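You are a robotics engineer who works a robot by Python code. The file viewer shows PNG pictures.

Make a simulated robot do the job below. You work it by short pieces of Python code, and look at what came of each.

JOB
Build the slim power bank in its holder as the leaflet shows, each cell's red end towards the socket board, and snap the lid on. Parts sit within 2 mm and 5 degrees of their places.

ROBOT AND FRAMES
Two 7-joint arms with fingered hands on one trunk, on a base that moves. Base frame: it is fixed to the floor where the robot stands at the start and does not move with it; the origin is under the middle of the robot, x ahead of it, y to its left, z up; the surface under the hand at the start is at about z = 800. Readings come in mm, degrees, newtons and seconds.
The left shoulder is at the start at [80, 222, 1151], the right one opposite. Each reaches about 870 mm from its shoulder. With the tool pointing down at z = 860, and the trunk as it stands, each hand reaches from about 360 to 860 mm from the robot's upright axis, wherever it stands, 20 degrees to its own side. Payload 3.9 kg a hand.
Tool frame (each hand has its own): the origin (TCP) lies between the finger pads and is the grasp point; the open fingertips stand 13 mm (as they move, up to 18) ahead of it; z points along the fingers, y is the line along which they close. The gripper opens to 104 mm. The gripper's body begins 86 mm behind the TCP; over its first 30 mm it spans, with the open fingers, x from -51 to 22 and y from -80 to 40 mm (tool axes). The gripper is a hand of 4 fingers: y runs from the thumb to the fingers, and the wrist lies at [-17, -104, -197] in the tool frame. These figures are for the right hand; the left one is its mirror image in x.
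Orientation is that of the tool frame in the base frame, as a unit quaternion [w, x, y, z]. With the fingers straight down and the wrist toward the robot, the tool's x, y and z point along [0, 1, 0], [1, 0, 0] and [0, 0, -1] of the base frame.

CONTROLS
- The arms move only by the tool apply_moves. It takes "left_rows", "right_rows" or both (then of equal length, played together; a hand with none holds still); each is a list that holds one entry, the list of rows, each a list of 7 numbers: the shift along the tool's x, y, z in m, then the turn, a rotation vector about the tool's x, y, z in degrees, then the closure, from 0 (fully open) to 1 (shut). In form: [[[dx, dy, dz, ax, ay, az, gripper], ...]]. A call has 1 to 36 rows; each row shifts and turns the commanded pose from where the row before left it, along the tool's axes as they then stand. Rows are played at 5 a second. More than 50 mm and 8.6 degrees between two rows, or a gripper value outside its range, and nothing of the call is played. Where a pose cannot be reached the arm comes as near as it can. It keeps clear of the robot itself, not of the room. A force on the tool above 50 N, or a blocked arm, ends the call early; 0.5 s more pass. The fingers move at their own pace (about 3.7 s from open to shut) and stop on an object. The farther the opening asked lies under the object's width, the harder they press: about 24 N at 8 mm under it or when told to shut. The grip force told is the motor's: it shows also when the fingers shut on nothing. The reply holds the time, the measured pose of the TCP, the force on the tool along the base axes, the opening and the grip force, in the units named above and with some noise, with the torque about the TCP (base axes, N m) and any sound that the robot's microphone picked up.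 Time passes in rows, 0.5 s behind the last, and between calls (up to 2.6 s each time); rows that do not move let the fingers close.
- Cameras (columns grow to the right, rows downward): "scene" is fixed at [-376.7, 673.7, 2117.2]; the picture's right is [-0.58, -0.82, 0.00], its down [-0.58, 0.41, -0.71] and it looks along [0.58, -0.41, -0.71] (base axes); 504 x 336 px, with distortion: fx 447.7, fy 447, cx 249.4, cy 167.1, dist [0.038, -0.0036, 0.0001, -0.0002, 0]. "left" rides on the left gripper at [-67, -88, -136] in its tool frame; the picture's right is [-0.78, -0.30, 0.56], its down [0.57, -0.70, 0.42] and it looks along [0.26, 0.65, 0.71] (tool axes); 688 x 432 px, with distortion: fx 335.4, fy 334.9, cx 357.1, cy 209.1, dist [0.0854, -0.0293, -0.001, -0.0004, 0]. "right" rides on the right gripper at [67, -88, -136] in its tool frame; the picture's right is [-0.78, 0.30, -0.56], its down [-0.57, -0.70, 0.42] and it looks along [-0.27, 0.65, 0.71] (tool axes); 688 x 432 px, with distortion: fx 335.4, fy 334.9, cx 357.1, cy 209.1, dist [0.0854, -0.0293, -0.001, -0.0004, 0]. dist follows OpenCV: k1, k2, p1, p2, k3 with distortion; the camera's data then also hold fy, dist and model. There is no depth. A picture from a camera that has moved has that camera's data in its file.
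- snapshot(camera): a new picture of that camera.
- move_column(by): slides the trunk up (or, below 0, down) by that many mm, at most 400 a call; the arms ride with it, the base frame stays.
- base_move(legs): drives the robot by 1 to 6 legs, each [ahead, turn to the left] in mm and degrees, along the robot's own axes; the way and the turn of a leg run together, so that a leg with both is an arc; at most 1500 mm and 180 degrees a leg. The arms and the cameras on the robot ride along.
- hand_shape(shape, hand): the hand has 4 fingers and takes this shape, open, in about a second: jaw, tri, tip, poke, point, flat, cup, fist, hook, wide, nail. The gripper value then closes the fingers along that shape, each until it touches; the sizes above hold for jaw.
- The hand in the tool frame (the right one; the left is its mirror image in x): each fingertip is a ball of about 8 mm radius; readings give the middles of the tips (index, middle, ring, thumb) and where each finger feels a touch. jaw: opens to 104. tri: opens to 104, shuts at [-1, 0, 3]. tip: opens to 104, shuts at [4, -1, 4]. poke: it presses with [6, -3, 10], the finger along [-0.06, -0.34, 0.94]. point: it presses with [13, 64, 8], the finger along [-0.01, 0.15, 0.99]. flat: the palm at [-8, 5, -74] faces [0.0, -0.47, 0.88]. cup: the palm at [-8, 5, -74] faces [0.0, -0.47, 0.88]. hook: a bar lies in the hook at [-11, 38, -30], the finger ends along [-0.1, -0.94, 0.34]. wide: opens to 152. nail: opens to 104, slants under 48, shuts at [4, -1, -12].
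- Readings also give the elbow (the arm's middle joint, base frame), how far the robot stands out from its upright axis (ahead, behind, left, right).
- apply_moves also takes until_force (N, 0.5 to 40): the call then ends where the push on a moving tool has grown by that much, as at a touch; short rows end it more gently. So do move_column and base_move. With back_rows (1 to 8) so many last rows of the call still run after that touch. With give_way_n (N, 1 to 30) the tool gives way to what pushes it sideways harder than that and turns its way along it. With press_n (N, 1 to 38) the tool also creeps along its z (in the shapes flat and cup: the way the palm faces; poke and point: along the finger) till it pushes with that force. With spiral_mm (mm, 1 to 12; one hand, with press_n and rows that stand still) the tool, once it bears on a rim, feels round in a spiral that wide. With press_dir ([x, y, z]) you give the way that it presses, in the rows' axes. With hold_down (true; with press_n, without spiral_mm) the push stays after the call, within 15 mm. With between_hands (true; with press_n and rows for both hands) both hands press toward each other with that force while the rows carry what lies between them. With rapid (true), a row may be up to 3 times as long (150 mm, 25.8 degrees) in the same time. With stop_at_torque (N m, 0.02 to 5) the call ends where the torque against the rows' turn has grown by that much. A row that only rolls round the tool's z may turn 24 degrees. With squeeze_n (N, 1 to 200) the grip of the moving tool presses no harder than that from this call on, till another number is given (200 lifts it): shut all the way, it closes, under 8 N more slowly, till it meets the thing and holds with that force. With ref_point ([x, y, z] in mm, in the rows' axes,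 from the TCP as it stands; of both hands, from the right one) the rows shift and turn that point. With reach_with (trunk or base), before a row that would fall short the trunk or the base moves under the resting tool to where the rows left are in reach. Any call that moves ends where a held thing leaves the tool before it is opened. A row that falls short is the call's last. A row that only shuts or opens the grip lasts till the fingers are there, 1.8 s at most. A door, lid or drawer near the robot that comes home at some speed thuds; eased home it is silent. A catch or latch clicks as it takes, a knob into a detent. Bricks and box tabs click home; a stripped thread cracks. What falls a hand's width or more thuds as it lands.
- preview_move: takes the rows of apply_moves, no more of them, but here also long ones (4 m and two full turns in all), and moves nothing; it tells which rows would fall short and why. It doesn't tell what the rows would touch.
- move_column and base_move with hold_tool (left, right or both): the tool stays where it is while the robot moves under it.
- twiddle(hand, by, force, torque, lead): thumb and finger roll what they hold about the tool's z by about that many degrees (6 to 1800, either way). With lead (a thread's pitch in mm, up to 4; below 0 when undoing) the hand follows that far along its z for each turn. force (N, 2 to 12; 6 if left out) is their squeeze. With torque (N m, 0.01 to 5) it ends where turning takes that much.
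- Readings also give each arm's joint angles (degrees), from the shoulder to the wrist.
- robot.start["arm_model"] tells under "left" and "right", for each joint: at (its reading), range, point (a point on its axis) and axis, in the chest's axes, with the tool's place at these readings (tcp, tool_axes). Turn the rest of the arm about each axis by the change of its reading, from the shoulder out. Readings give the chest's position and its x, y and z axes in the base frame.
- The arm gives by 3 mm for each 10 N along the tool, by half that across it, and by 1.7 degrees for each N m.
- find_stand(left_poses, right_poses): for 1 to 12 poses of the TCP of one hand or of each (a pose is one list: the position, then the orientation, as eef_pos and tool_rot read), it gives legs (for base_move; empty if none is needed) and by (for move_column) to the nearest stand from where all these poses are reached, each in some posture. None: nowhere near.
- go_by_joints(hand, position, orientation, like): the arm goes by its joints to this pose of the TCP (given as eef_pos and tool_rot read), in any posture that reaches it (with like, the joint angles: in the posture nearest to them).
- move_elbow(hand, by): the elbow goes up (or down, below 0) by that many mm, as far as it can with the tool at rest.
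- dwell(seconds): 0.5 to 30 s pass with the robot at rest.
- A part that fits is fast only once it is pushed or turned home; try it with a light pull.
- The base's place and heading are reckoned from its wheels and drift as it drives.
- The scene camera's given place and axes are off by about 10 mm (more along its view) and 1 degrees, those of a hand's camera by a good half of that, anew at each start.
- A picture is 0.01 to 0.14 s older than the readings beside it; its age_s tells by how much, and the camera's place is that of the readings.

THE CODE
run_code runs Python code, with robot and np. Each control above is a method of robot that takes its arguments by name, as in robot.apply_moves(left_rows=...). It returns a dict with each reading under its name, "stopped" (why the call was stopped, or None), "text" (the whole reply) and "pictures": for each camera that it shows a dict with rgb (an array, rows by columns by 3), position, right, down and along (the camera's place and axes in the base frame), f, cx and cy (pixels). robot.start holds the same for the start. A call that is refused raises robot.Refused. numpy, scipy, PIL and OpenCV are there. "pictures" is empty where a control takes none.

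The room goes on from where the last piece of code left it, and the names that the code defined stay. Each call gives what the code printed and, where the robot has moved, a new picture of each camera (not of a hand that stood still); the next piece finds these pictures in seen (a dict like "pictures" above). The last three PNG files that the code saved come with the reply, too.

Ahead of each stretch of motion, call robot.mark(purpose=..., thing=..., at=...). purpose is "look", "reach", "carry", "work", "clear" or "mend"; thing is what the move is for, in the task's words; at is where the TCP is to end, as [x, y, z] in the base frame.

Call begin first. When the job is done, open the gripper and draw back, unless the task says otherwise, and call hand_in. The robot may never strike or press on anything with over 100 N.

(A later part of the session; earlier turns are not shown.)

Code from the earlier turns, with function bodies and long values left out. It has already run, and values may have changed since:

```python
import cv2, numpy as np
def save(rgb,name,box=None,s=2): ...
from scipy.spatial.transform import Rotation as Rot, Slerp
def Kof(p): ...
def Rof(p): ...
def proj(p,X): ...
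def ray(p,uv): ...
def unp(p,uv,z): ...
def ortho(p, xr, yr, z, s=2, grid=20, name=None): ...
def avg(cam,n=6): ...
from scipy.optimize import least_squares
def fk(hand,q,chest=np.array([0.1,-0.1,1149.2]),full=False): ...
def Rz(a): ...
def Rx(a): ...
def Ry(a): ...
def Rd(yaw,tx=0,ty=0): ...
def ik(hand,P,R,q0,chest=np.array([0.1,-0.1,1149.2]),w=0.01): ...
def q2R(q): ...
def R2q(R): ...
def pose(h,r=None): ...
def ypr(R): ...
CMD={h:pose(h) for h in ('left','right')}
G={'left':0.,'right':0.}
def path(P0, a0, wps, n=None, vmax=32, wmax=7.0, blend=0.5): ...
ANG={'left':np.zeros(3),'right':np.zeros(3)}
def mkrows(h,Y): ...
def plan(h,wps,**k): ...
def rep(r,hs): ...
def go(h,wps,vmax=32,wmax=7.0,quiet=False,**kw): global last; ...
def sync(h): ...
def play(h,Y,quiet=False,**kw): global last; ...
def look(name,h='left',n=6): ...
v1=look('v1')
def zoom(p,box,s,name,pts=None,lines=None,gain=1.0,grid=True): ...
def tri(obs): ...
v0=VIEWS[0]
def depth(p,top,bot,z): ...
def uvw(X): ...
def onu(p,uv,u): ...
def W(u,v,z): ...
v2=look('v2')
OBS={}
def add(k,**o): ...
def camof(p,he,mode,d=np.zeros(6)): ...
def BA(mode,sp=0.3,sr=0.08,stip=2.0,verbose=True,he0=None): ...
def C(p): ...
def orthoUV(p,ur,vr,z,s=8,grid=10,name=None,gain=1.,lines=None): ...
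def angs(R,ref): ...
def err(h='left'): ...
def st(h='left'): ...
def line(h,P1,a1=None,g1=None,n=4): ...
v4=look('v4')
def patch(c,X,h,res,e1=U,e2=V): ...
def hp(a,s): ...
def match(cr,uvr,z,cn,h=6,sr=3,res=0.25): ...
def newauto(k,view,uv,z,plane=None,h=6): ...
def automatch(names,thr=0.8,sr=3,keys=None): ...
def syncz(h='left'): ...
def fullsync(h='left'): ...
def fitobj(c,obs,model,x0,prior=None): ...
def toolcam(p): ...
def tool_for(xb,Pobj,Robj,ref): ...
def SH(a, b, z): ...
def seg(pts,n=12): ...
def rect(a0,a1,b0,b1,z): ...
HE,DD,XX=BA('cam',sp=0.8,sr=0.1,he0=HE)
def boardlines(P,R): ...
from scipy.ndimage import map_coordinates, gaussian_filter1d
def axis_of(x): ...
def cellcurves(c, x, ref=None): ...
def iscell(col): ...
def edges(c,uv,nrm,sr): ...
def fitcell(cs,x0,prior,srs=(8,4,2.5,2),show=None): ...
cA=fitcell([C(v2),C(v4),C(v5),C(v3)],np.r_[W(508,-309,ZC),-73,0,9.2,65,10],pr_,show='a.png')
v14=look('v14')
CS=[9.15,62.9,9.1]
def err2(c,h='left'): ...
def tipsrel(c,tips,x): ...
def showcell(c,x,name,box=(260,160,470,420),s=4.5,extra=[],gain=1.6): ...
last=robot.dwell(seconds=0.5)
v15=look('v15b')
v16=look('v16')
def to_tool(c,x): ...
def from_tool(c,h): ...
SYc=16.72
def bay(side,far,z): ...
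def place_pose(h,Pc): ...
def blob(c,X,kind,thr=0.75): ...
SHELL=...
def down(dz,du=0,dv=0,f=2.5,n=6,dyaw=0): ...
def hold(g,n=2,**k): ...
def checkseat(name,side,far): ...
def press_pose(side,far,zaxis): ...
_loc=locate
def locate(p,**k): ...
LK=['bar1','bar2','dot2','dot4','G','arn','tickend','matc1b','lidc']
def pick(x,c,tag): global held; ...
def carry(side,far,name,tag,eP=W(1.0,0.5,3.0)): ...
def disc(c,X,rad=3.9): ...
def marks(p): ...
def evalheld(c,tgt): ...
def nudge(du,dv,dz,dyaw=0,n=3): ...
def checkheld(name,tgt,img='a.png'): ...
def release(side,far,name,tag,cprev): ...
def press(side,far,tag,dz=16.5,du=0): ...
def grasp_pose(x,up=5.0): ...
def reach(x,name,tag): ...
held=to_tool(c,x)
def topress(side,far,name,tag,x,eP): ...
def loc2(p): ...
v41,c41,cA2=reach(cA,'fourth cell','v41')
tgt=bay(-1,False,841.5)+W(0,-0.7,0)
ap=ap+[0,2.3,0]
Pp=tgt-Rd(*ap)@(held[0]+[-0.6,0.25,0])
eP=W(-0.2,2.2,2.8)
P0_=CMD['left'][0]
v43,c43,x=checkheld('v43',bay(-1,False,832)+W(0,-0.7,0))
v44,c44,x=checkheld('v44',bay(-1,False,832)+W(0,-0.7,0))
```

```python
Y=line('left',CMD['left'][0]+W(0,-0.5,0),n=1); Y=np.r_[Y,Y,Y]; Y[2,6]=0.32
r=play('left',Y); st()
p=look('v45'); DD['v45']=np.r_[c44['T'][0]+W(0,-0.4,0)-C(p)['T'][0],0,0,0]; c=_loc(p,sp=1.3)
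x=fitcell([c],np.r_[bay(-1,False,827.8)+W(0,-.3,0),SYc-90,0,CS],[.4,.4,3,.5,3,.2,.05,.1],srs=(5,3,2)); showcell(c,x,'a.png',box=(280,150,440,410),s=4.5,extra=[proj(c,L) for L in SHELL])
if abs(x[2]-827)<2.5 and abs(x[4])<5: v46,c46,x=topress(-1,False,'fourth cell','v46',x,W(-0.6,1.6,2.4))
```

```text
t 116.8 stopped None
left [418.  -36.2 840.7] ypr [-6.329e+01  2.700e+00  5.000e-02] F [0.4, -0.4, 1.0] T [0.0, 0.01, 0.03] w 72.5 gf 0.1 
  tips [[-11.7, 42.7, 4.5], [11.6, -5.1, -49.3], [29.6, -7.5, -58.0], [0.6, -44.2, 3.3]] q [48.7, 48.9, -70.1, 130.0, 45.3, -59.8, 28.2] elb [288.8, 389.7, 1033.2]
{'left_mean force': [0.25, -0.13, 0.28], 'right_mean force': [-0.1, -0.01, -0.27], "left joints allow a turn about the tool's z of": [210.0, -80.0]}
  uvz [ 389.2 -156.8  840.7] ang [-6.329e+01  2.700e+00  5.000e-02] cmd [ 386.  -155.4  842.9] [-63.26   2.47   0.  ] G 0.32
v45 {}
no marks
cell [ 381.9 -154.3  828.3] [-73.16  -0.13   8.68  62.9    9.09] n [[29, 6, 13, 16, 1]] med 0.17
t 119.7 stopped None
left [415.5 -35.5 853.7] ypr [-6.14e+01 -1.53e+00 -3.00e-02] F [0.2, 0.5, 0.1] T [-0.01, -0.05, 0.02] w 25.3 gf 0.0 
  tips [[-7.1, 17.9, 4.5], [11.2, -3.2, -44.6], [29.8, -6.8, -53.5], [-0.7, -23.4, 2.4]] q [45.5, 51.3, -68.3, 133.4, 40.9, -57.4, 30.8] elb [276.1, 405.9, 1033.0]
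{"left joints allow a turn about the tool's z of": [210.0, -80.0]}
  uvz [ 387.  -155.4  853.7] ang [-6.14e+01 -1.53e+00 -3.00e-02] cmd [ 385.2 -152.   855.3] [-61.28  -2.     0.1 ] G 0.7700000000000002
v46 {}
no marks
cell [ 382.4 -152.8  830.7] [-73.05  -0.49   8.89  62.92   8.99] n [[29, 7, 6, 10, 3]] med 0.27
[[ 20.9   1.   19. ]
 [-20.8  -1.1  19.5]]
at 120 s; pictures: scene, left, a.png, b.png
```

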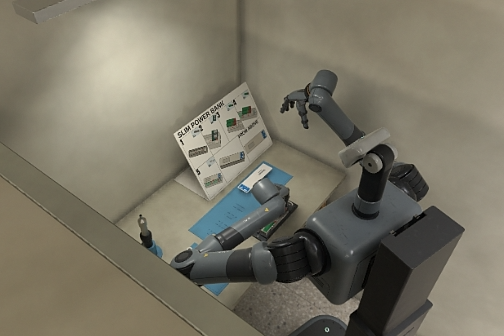

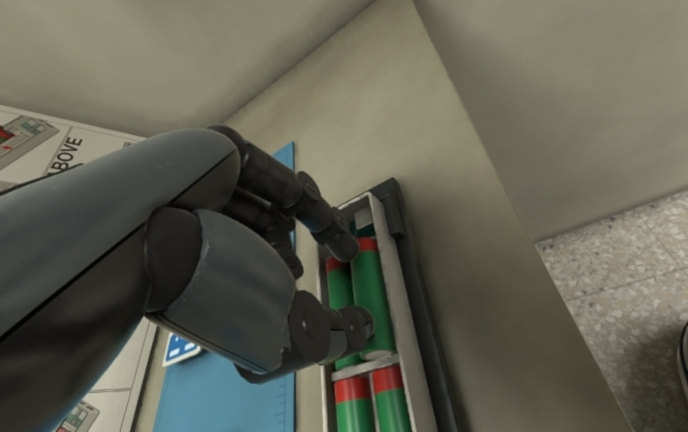

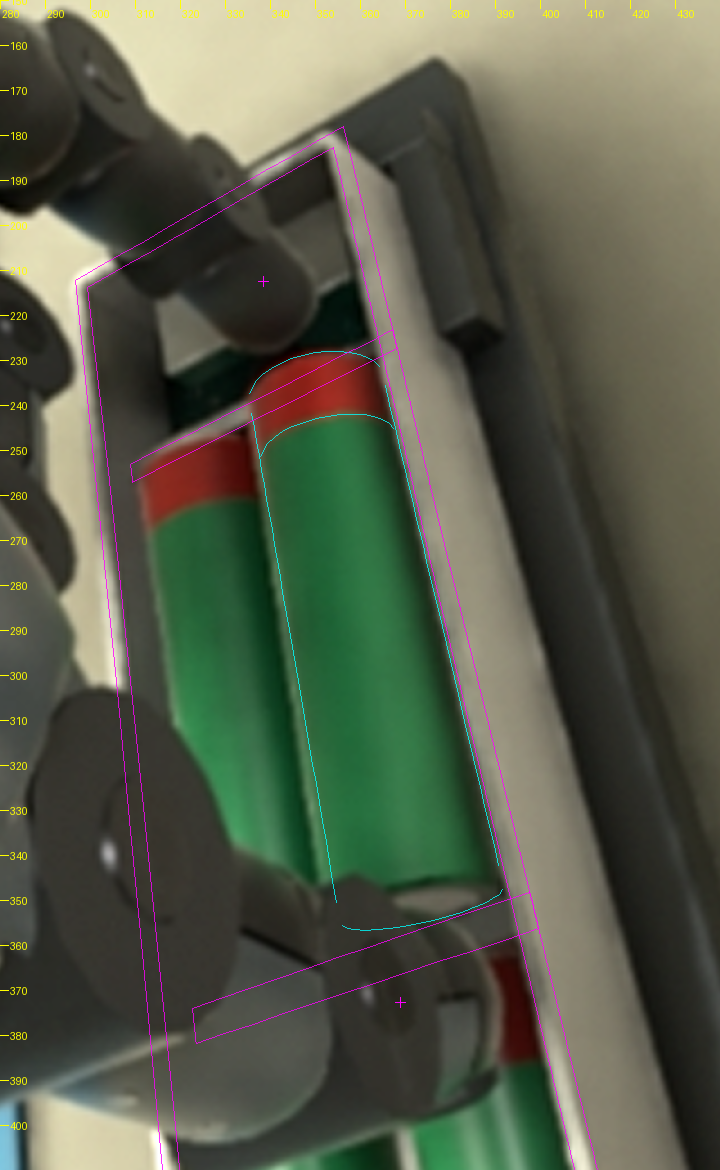

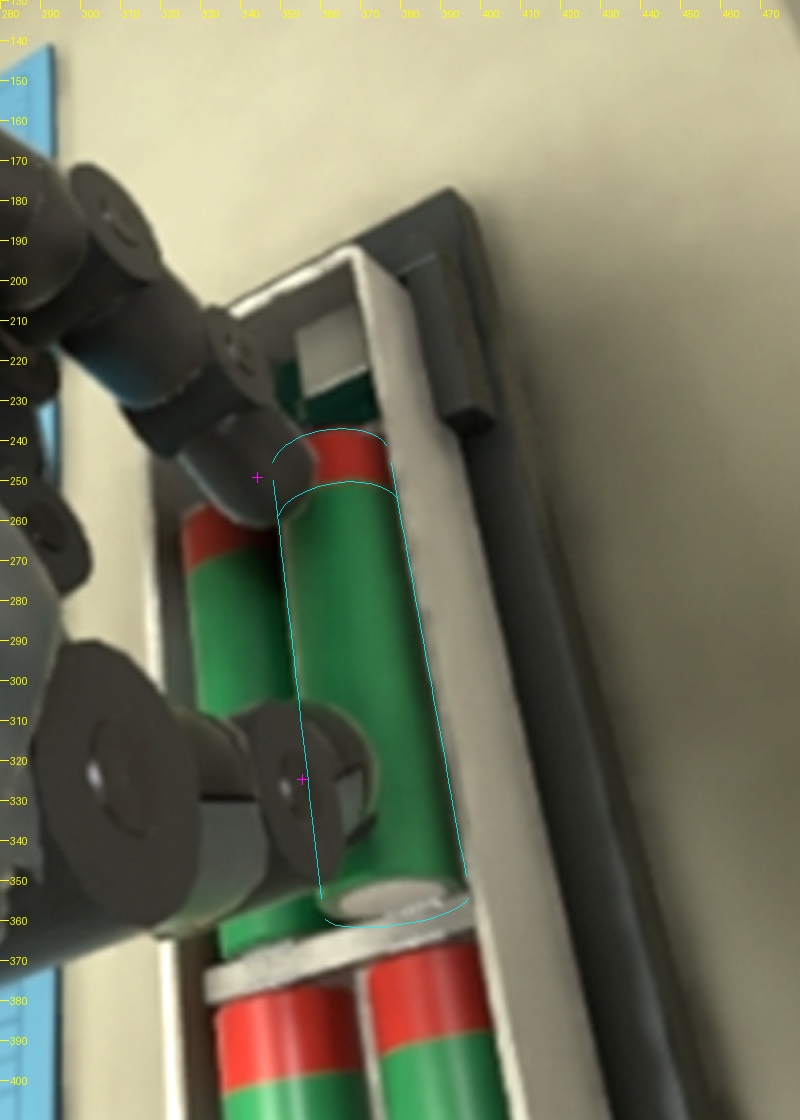

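```python
press(-1,False,'v47',dz=16.8)
```

```text
t 121.8 stopped None
left [413.6 -35.6 842.8] ypr [-61.51  -1.81   0.13] F [-2.8, 0.1, 15.2] T [0.17, 0.17, -0.03] w 22.4 gf 0.1 
  tips [[-7.2, 18.0, 4.8], [11.4, -3.8, -46.0], [29.8, -6.8, -53.5], [0.6, -21.3, 3.0]] q [44.6, 50.8, -69.1, 132.2, 39.7, -56.3, 30.2] elb [272.5, 405.8, 1027.2]
{'left_touch': [[-8.5, 20.0, 12.9], None, None, [-1.1, -24.5, 12.8]], "left joints allow a turn about the tool's z of": [210.0, -80.0], 'heard': 'snap'}
  uvz [ 385.1 -155.   842.8] ang [-61.51  -1.81   0.13] cmd [ 385.2 -152.   838.5] [-61.28  -2.     0.1 ] G 0.7700000000000002
v47 {}
no marks
cell [ 381.6 -154.1  819.3] [-72.9    1.65   9.07  62.89   9.08] n [[0, 10, 3, 5, 2]] med 0.24
at 122 s; pictures: scene, left, a.png
```

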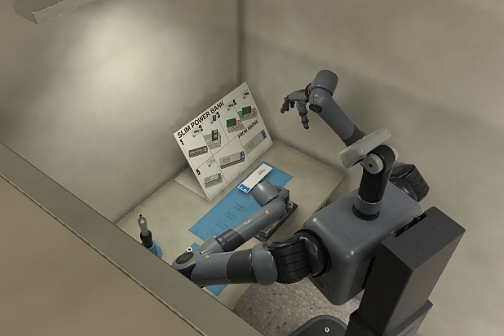

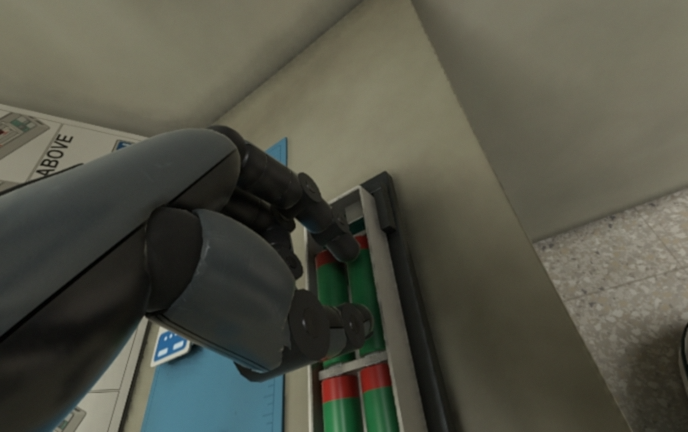

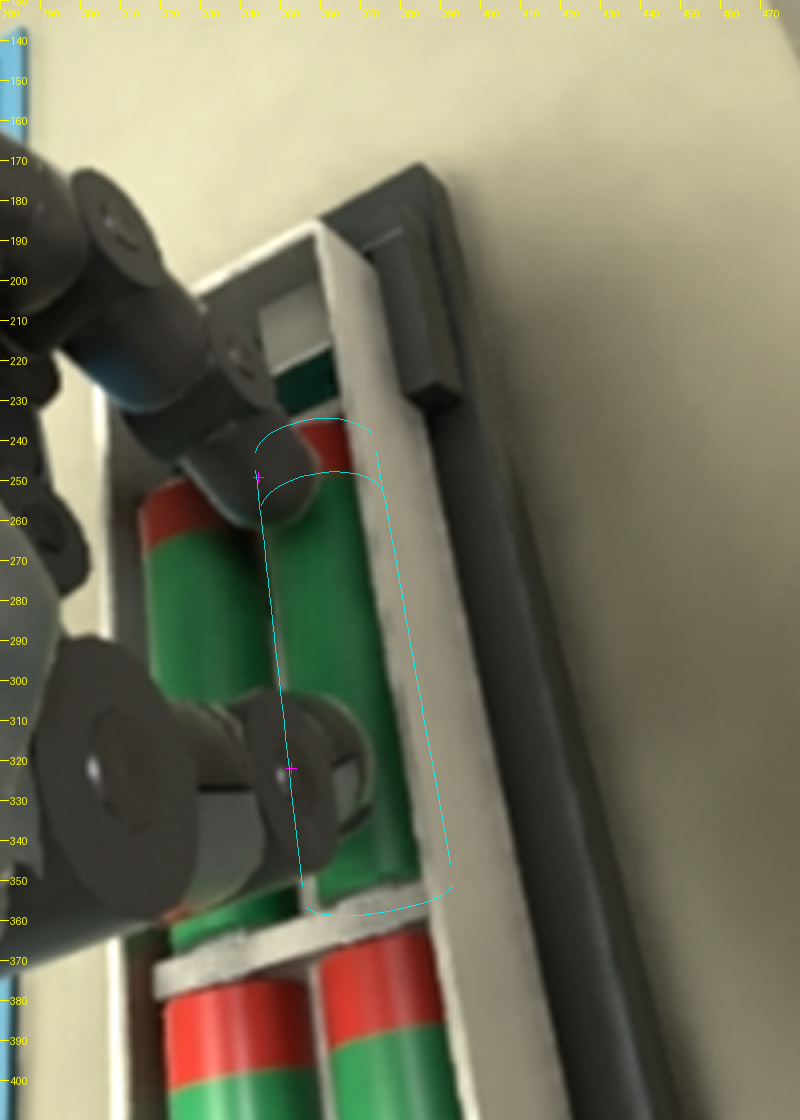

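```python
zl=XX['dot4'][2]; print(zl)
orthoUV(C(v2),(530,610),(-355,-160),zl,7,10,'a.png',1.2)
zoom(v15,(235,20,345,170),8,'b.png',gain=1.7)
zoom(v4,(330,70,500,230),7,'c.png',gain=1.8)
```

```text
815.3358584021857
at 122 s; pictures: a.png, b.png, c.png
```

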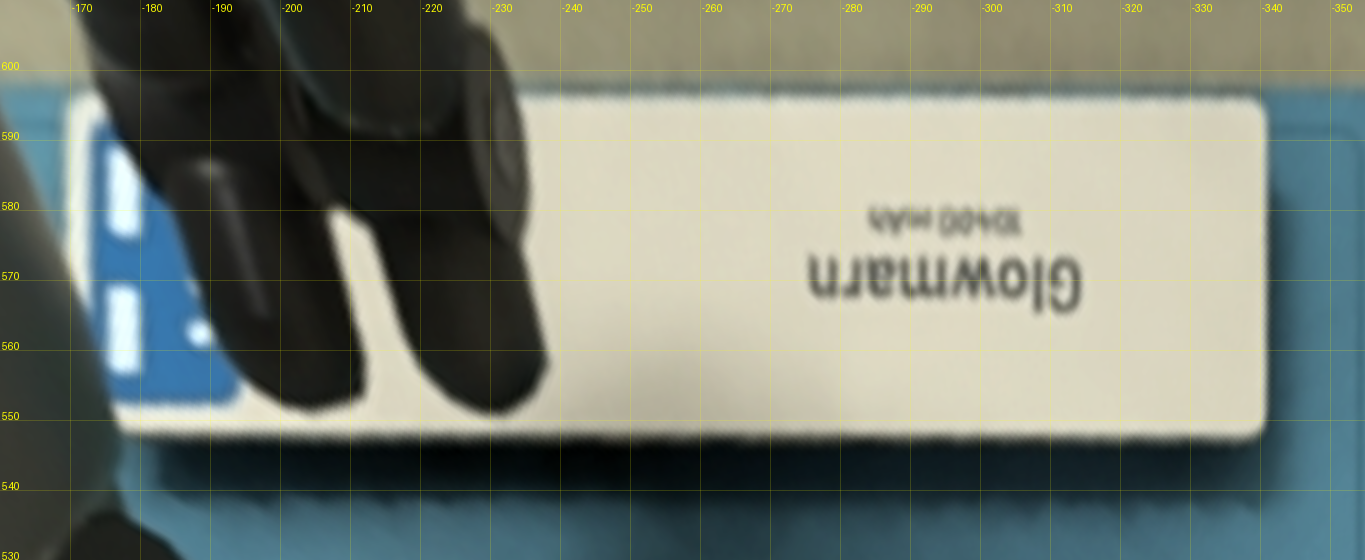

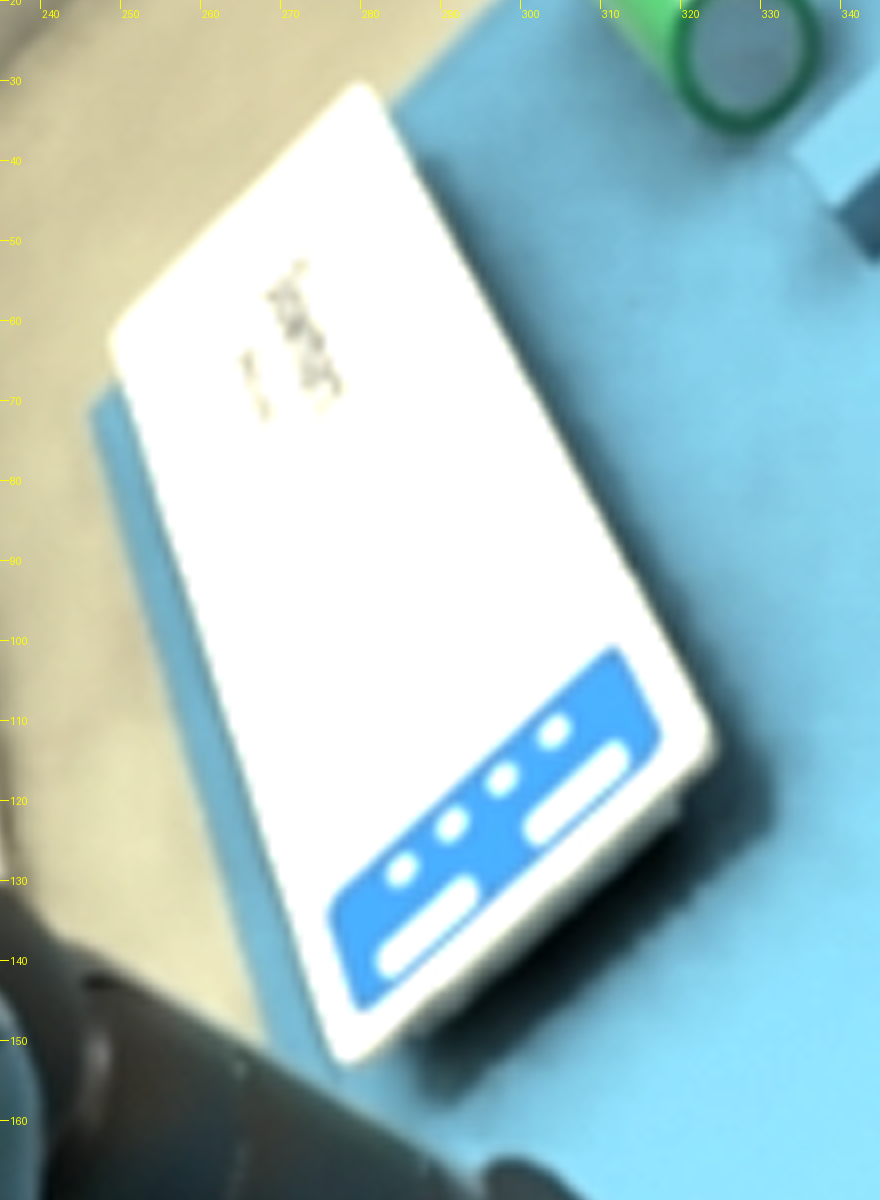

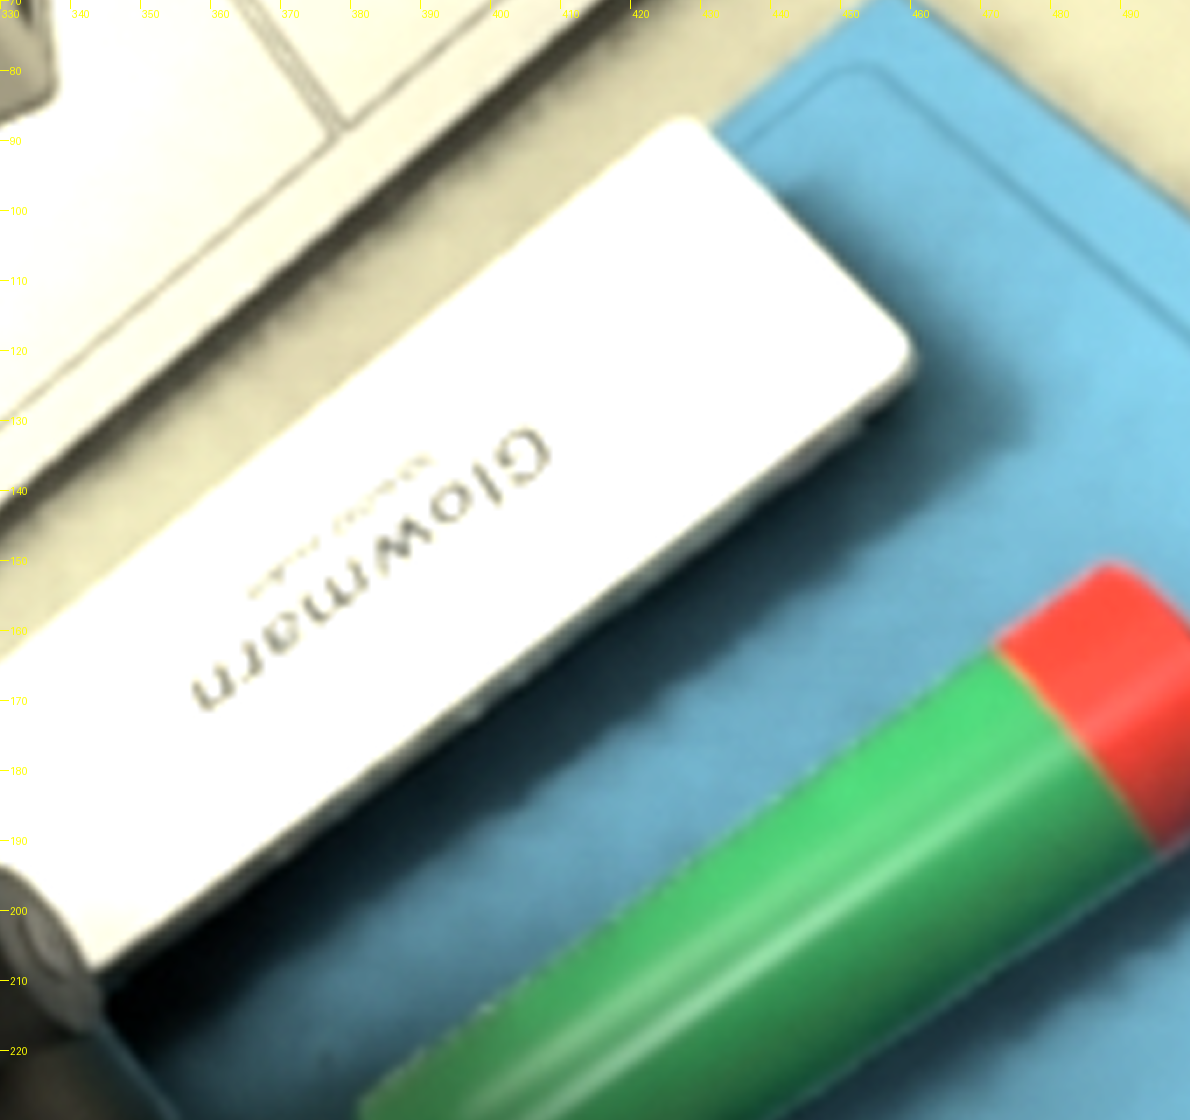

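```python
print('leaflet',uvw(XX['leaf']))
LIDC=W(572.1,-255.0,815.3); LY=16.75
aL=np.array([LY,-1.5,0]); ML=np.array([0.3,-0.7,3.4])
PL=LIDC-[0,0,2.0]-Rd(*aL)@ML; print(uvw(PL))
robot.mark(purpose='reach',thing='lid',at=[float(v) for v in PL.round(0)])
P0_=CMD['left'][0]
r=go('left',[(P0_+[0,0,22],ANG['left'],0.72,1.5),(W(425,-170,880),(-45,-1,0),0.58)])
v48=look('v48'); zoom(v48,(280,180,520,432),4.5,'b.png',gain=1.4)
last=robot.hand_shape(shape='tri',hand='left'); G['left']=0.; rep(last,['left'])
r=go('left',[(PL+[0,0,52],aL,0.36),(PL+W(0,1,36),aL,0.38)]); st()
v49=look('v49'); c49=loc2(v49)
def lidcurves(x):
    # x: centre of top (3), yaw of long axis toward the blue end, pitch, roll
    R=Rot.from_euler('ZYX',x[3:6],degrees=True).as_matrix(); l,w=LL/2,LW/2
    return [np.linspace(a,b,n)@R.T+x[:3] for a,b,n in (((-l+5,w,0),(l-5,w,0),50),((-l+5,-w,0),(l-5,-w,0),50),((l,-w+5,0),(l,w-5,0),16),((-l,-w+5,0),(-l,w-5,0),16))]
LL,LW=172.2,48.6
xl=np.r_[LIDC,LY+90,0,0]
zoom(c49,(180,100,560,432),3.3,'a.png',lines=[proj(c49,k) for k in lidcurves(xl)],pts=proj(c49,c49['T'][0]+v49['tips']@c49['T'][1].T))
```

```text
leaflet [[ 644.8 -164.8  810.3]]
[[ 572.7 -255.3  816.7]]
t 123.4 stopped None
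left [459.7 -40.1 877.9] ypr [-45.18  -1.02   0.07] F [0.0, 0.1, -0.2] T [-0.01, -0.04, -0.02] w 42.8 gf 0.2 
  tips [[-8.4, 29.3, 3.7], [11.4, -3.8, -46.0], [29.8, -6.8, -53.5], [1.6, -30.3, 2.7]] q [47.9, 45.5, -64.9, 128.7, 36.2, -67.7, 45.2] elb [290.8, 380.7, 1025.2]
{"left joints allow a turn about the tool's z of": [220.0, -110.0]}
t 124.3 stopped None
left [459.3 -40.2 877.8] ypr [-45.33  -1.07   0.18] F [0.7, -0.8, 0.2] T [0.03, 0.0, 0.04] w 91.5 gf 0.1 
  tips [[-12.1, 54.6, 4.2], [10.9, 52.4, 3.8], [29.8, -6.8, -53.5], [0.3, -58.7, 1.5]] q [47.9, 45.6, -65.0, 128.8, 36.1, -67.7, 45.2] elb [289.2, 379.0, 1025.3]
t 127.4 stopped None
left [624.3 -77.2 850. ] ypr [16.51 -1.61  0.34] F [0.5, 0.2, -0.2] T [-0.01, -0.03, 0.02] w 64.2 gf 0.1 
  tips [[-10.1, 40.0, 3.9], [11.3, 38.4, 4.2], [29.8, -6.8, -53.5], [0.1, -39.7, 3.2]] q [60.5, 12.2, -66.0, 78.5, 21.0, -89.9, 88.8] elb [342.0, 208.9, 1020.4]
{"left joints allow a turn about the tool's z of": [130.0, -50.0]}
  uvz [ 574.4 -256.4  850. ] ang [16.51 -1.61  0.34] cmd [ 572.7 -254.3  852.7] [16.75 -1.5   0.  ] G 0.3800000000000001
v49 ['matc1b 0.86 [-0.8 -0. ]', 'G 0.95 [-0.9  0.3]', 'arn 0.94 [-0.9  0.3]', 'lidc 0.98 [-0.4  0.3]']
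v49 {}
v49 {}
v49 {}
d [[0.1 1.1 0.1]] [ 0.11 -0.01  0.02] rms 0.33 true tool [[ 575.1 -257.2  849.2]] read [[ 574.4 -256.4  850. ]]
at 127 s; pictures: scene, left, b.png, a.png
```

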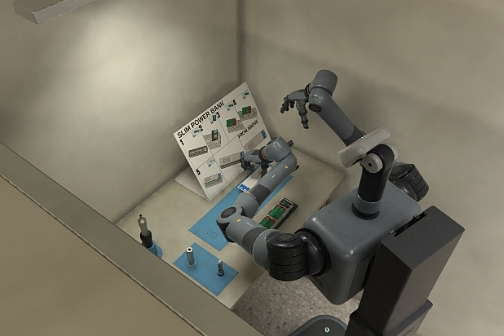

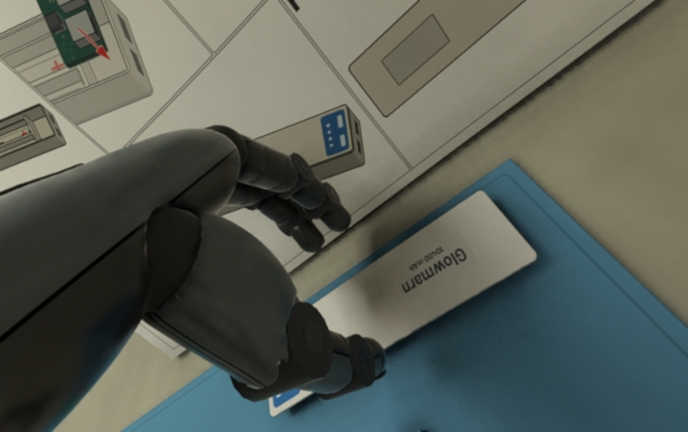

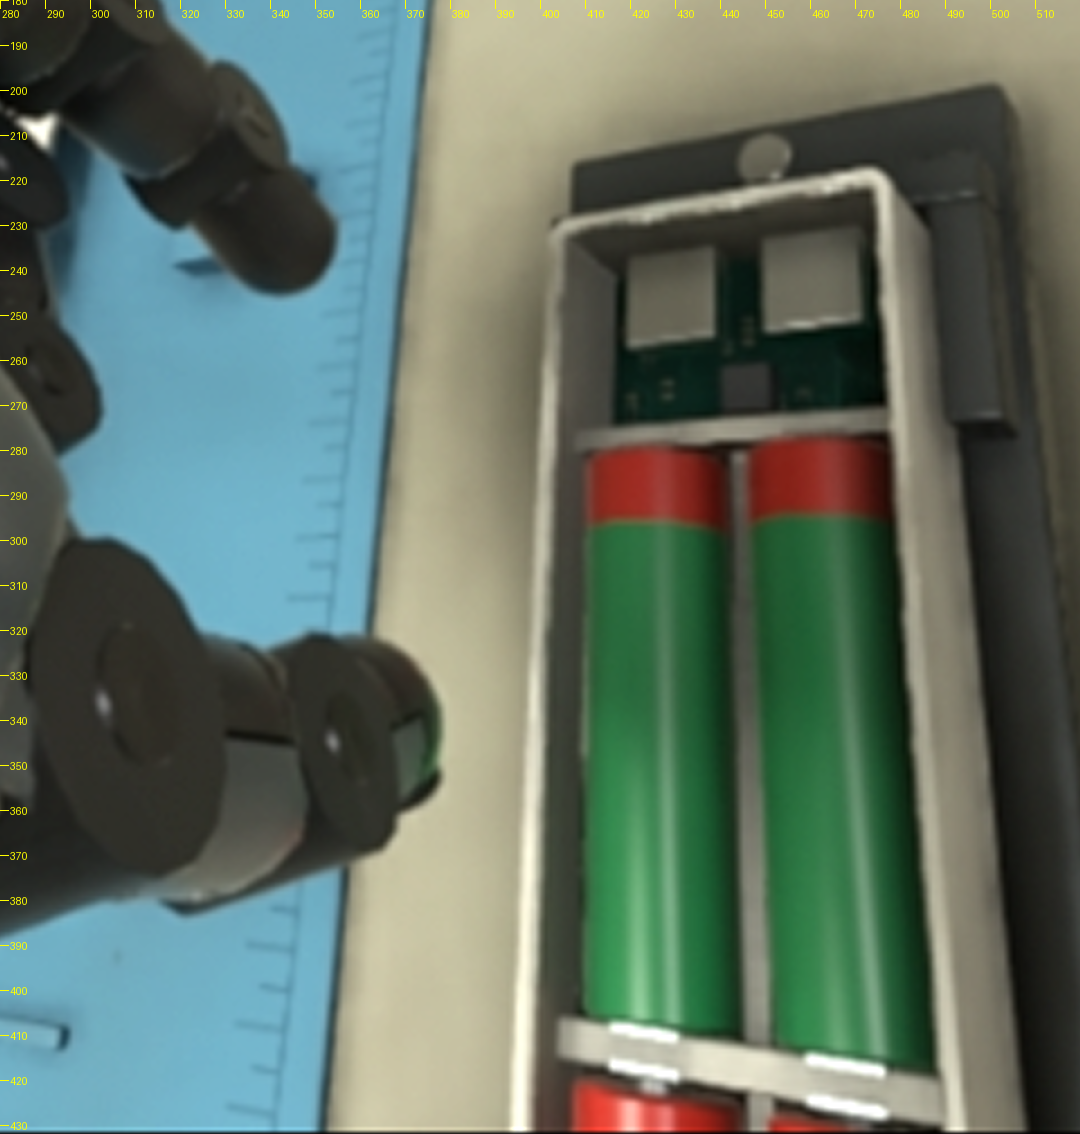

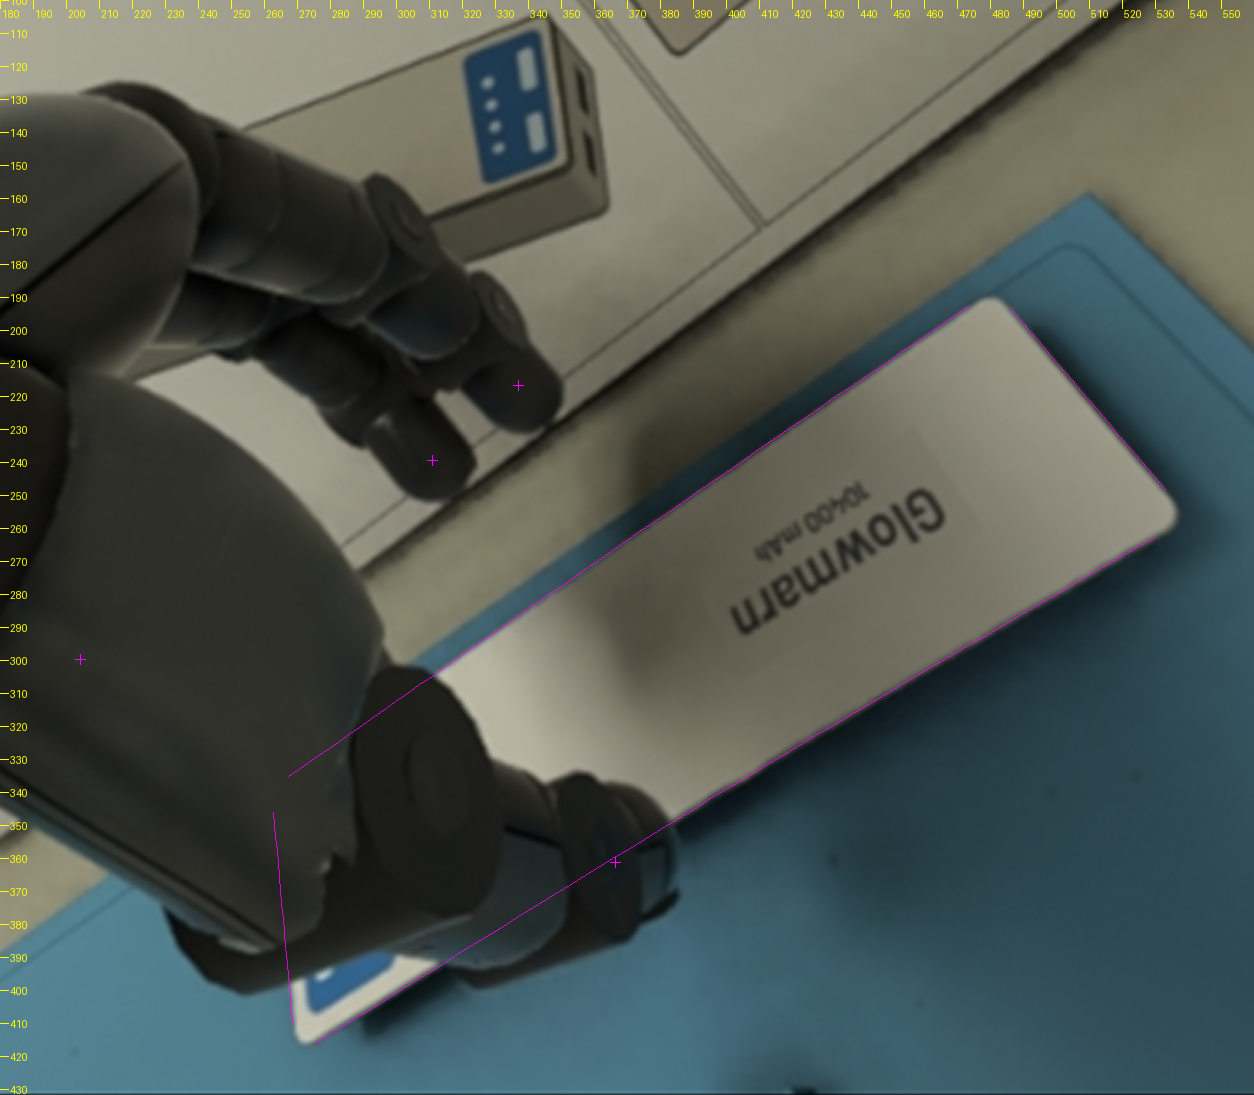

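```python
zoom(v49,(0,0,170,130),6,'b.png',gain=1.5)
def edgefit(cs,curves,x0,prior,srs=(4,2,1.5),inside=None,show=None,ret=False):
    x0=np.array(x0,float); x=x0.copy(); prior=np.array(prior,float)
    for sr in srs:
        data=[]
        for c in cs:
            cv=[proj(c,k) for k in curves(x)]; ctr=proj(c,x[:3])[0]; N=[]
            for k in cv:
                tg=np.gradient(k,axis=0); n=np.c_[tg[:,1],-tg[:,0]]; n/=np.linalg.norm(n,axis=1,keepdims=True)+1e-9
                if np.median(np.sum(n*(k-ctr),1))<0: n=-n
                N.append(n)
            uv=np.concatenate(cv); n=np.concatenate(N); t,pr,inb=edges(c,uv,n,sr)
            g=-gaussian_filter1d(pr[...,0],2.5,axis=1,order=1)
            col=np.roll(pr,10,1); ok=(col[...,0]>62)&(col[...,0]>1.03*col[...,2])&(col[...,0]<1.2*col[...,1])&(abs(t)<=sr); gg=g*ok
            j=gg.argmax(1).clip(1,len(t)-2); ii=np.arange(len(j)); dj=(g[ii,j-1]-g[ii,j+1])/(2*(g[ii,j-1]-2*g[ii,j]+g[ii,j+1])-1e-9)
            good=inb&(gg.max(1)>1.2)&(abs(dj)<1)
            data.append((c,uv+n*(t[j]+.25*dj.clip(-1,1))[:,None],n,good))
        def f(x): return np.concatenate([np.sum((proj(c,np.concatenate(curves(x)))-e)*n,1)[g]/0.4 for c,e,n,g in data]+[(x-x0)/prior])
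        nd=sum(d[3].sum() for d in data); w=np.ones(nd+len(x))
        for it in range(3):
            x=least_squares(lambda x:f(x)*w,x).x; w[:nd]=1/np.sqrt(1+(f(x)[:nd]/1.0)**2)
    print('fit',uvw(x[:3])[0],x[3:].round(2),'n',[[int(d[3][a:b].sum()) for a,b in((0,50),(50,100),(100,116),(116,132))] for d in data],'med',np.median(abs(f(x)[:nd]*.4)).round(2))
    if show:
        c,e,n,g=data[-1]; zoom(c,(180,100,560,432),3.3,show,pts=e[g],lines=[(proj(c,k),1) for k in curves(x)])
    return x
def lidc8(x):
    global LL,LW
    LL,LW=x[6:8]; return lidcurves(x)
xl8=edgefit([C(v0),C(v1),C(v2),C(v4),C(v14),C(v16),c49],lidc8,np.r_[xl,172.2,48.6],[3,3,.2,2,.05,.05,3,3]); LL,LW=xl8[6:]
xl=xl8[:6]
x49=edgefit([c49],lidcurves,xl,[3,3,3,1,.1,.1])
PL=x49[:3]-[0,0,2.0]-Rd(*aL)@ML; eP,eA=err2(c49); print(uvw(PL),uvw(eP),eA)
r=go('left',[(PL+eP+[0,0,18],aL+eA,0.40,1),(PL+eP+[0,0,0.5],aL+eA,0.42,2)]); st()
v50=look('v50'); c50=loc2(v50); x50=edgefit([c50],lidcurves,xl,[3,3,3,1,.1,.1],show='a.png')
def lidrel(c,pts,x):
    Pt,Rt=c['T']; return ((Pt+np.array(pts)@Rt.T-x[:3])@Rot.from_euler('ZYX',x[3:6],degrees=True).as_matrix()).round(1)
print(lidrel(c50,v50['tips'][[0,1,3]],x50),lidrel(c50,[ML],x50))
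```

```text
fit [ 572.3 -254.9  815.1] [ 1.0664e+02  1.1000e-01 -2.0000e-02  1.7192e+02  4.8390e+01] n [[13, 30, 14, 0], [44, 43, 2, 16], [48, 33, 0, 16], [28, 29, 0, 16], [50, 42, 0, 16], [50, 43, 0, 16], [35, 37, 3, 16]] med 0.09
fit [ 572.3 -254.9  815.1] [ 1.0653e+02  1.4000e-01 -5.0000e-02] n [[35, 37, 3, 16]] med 0.13
[[ 572.9 -255.2  816.5]] [[-2.3  2.9  3.5]] [ 0.21495535  0.07839595 -0.44836868]
t 128.7 stopped None
left [620.7 -75.  817.4] ypr [17.09 -1.58 -0.4 ] F [-0.7, -0.4, -0.2] T [0.0, -0.01, 0.0] w 60.7 gf 0.1 
  tips [[-10.4, 38.1, 4.1], [11.4, 37.6, 3.7], [29.8, -6.8, -53.5], [0.1, -39.7, 3.2]] q [57.5, 12.0, -67.7, 77.3, 18.6, -86.9, 90.7] elb [332.9, 211.7, 1003.9]
{"left joints allow a turn about the tool's z of": [130.0, -50.0]}
  uvz [ 571.7 -253.2  817.4] ang [17.09 -1.58 -0.4 ] cmd [ 570.6 -252.3  820.5] [16.96 -1.42 -0.45] G 0.4200000000000001
v50 ['matc1b 0.87 [-1.3  0.5]', 'G 0.95 [-1.1  0.6]', 'arn 0.94 [-1.1  0.5]', 'lidc 0.98 [-0.8  0.7]']
v50 {}
v50 {}
d [[ 0.4  0.1 -0. ]] [ 0.09 -0.02  0.05] rms 0.25 true tool [[ 572.  -253.6  817.8]] read [[ 571.7 -253.2  817.4]]
fit [ 572.3 -254.9  815.2] [ 1.066e+02  1.100e-01 -7.000e-02] n [[29, 30, 4, 16]] med 0.18
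[[ -8.9 -38.   -0.5]
 [ 12.9 -37.3  -0.2]
 [  1.   39.9  -1.8]] [[ 1.5  0.9 -0.9]]
at 129 s; pictures: scene, left, b.png, a.png
```

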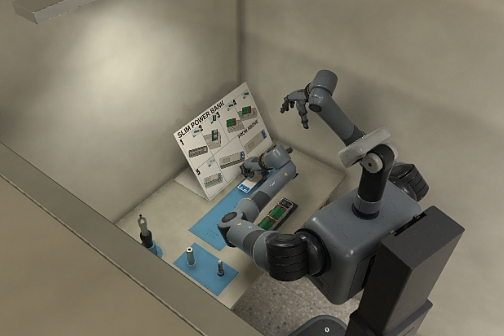

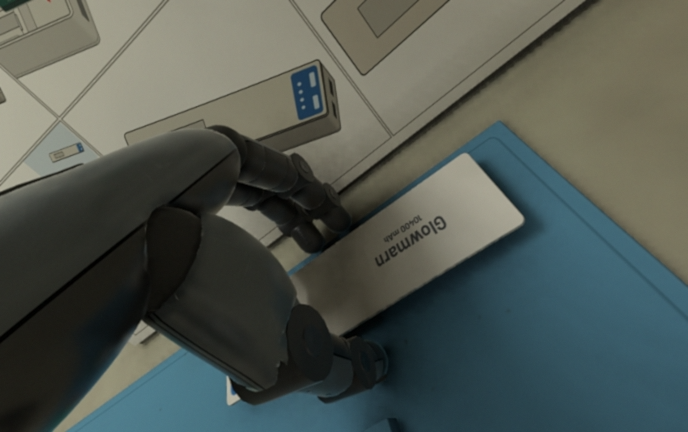

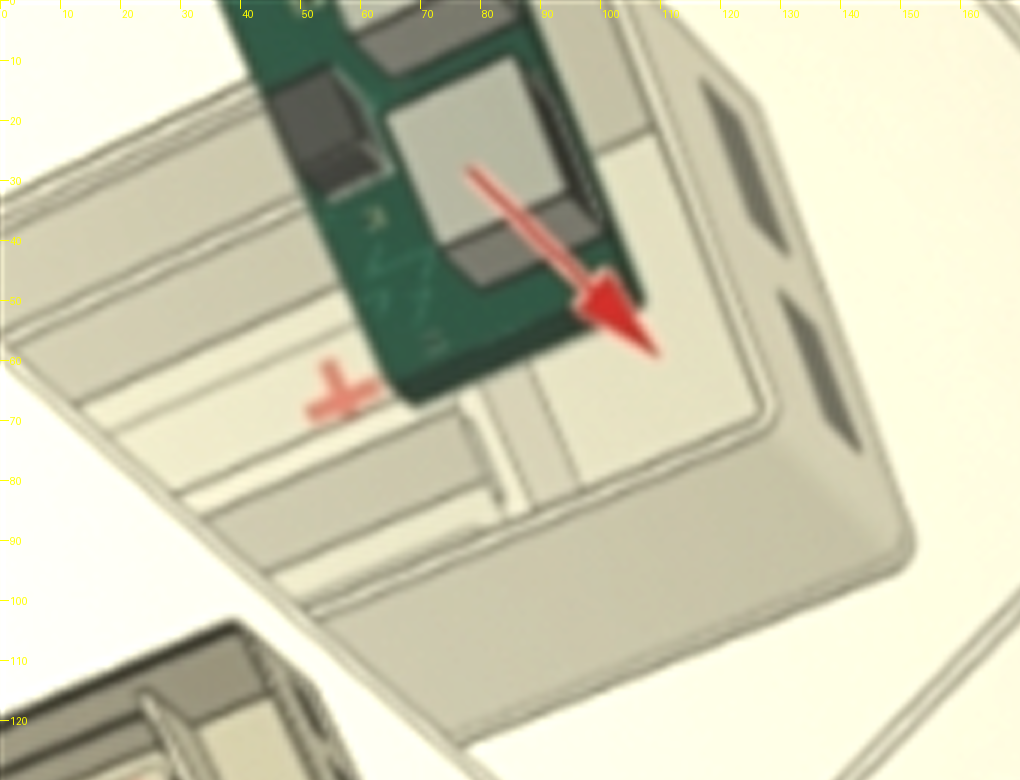

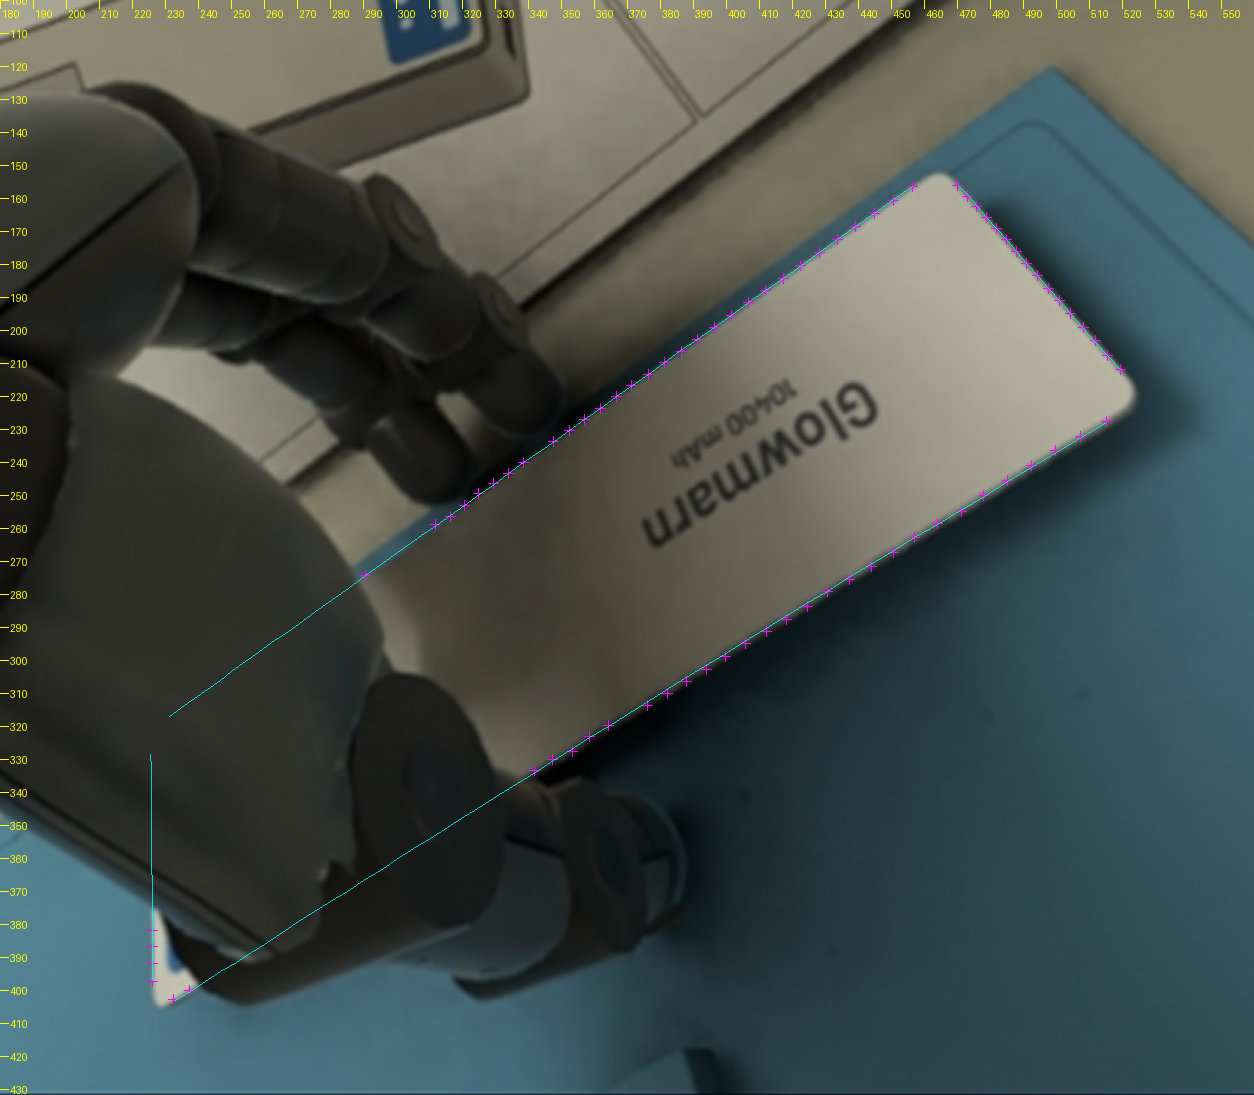

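```python
Y=line('left',CMD['left'][0]+W(0.6,-1.1,-1.5),ANG['left']+[-0.3,0.6,0.2],n=1); Y=np.r_[Y,Y,Y,Y]; Y[:,6]=[0.45,0.48,1,1]
r=play('left',Y,squeeze_n=8); st()
v51=look('v51'); DD['v51']=DD['v50'].copy(); automatch(['v51'],keys=['matc1b']); c51=C(v51); x51=edgefit([c51],lidcurves,xl,[3,3,3,2,.5,.5],show='a.png')
print(lidrel(c51,v51['tips'][[0,1,3]],x51),lidrel(c51,[t for t in r.get('left_touch',[[0,0,0]]) if t is not None],x51))
def lid_in_tool(c,x):
    Pt,Rt=c['T']; return np.r_[Rt.T@(x[:3]-Pt),Rot.from_matrix(Rt.T@Rot.from_euler('ZYX',x[3:6],degrees=True).as_matrix()).as_euler('ZYX',degrees=True)]
hl=lid_in_tool(c51,x51); print(hl.round(2))
SC=SH(0,-134.3,0); print(uvw(SC))
Pp,ap=tool_for(hl,SC+[0,0,846],Rz(SYc-90),-163); print(uvw(Pp),ap)
P0_=CMD['left'][0]; eP=W(0.2,0.5,2.5)
wps=[(P0_+[0,0,30],ANG['left'],1,2),(W(500,-215,868),ANG['left']+[-35,0,0],1),(Pp+eP+[0,0,18],ap+[18,0,0],1),(Pp+eP+[0,0,10],ap,1),(Pp+eP,ap,1,1.5)]
Y=plan('left',wps,wmax=8); print(len(Y),robot.preview_move(left_rows=[mkrows('left',Y)])['text'])
```

```text
t 130.7 stopped None
left [620.7 -77.6 817.4] ypr [16.51 -0.87 -0.21] F [-3.0, -1.1, -0.9] T [-0.02, -0.01, 0.0] w 31.1 gf 8.0 
  tips [[-9.2, 22.1, 3.3], [11.2, 23.3, 2.7], [29.8, -5.8, -62.5], [0.0, -19.1, 2.2]] q [57.8, 11.6, -67.5, 76.6, 19.4, -86.5, 89.9] elb [335.4, 207.8, 1005.7]
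{'left_mean force': [-0.36, -0.17, 0.15], 'left_touch': [None, None, None, [-0.3, -12.6, 3.2]], 'right_mean force': [0.09, -0.29, 0.14], "left joints allow a turn about the tool's z of": [130.0, -50.0]}
  uvz [ 570.9 -255.7  817.4] ang [16.51 -0.87 -0.21] cmd [ 571.2 -253.4  819. ] [16.66 -0.82 -0.25] G 1.0
v51 ['matc1b 0.86 [-1.1 -0.7]']
fit [ 572.3 -255.6  818.1] [ 1.0866e+02  1.0000e-02 -1.0000e-02] n [[0, 0, 1, 9]] med 0.1
[[-11.  -21.2  -5.7]
 [  9.3 -23.2  -5.1]
 [ -0.3  19.6  -5.3]] [[-0.8 13.1 -6.2]]
[ 1.0100e+00  5.9000e-01 -2.7900e+00 -2.1800e+00  1.7000e-01 -1.7908e+02]
[[ 393.2 -134.3    0. ]]
[[ 393.8 -133.3  843.2]] [-1.65459046e+02 -9.29041887e-01 -1.30180450e-01]
29 every row is in reach
left fingertips at the last pose, as now bent (base frame): [[394.0, -10.0, 841.0], [398.0, -30.0, 840.0], [432.0, -41.0, 905.0], [436.0, -9.0, 841.0]]
at 131 s; pictures: scene, left, a.png
```

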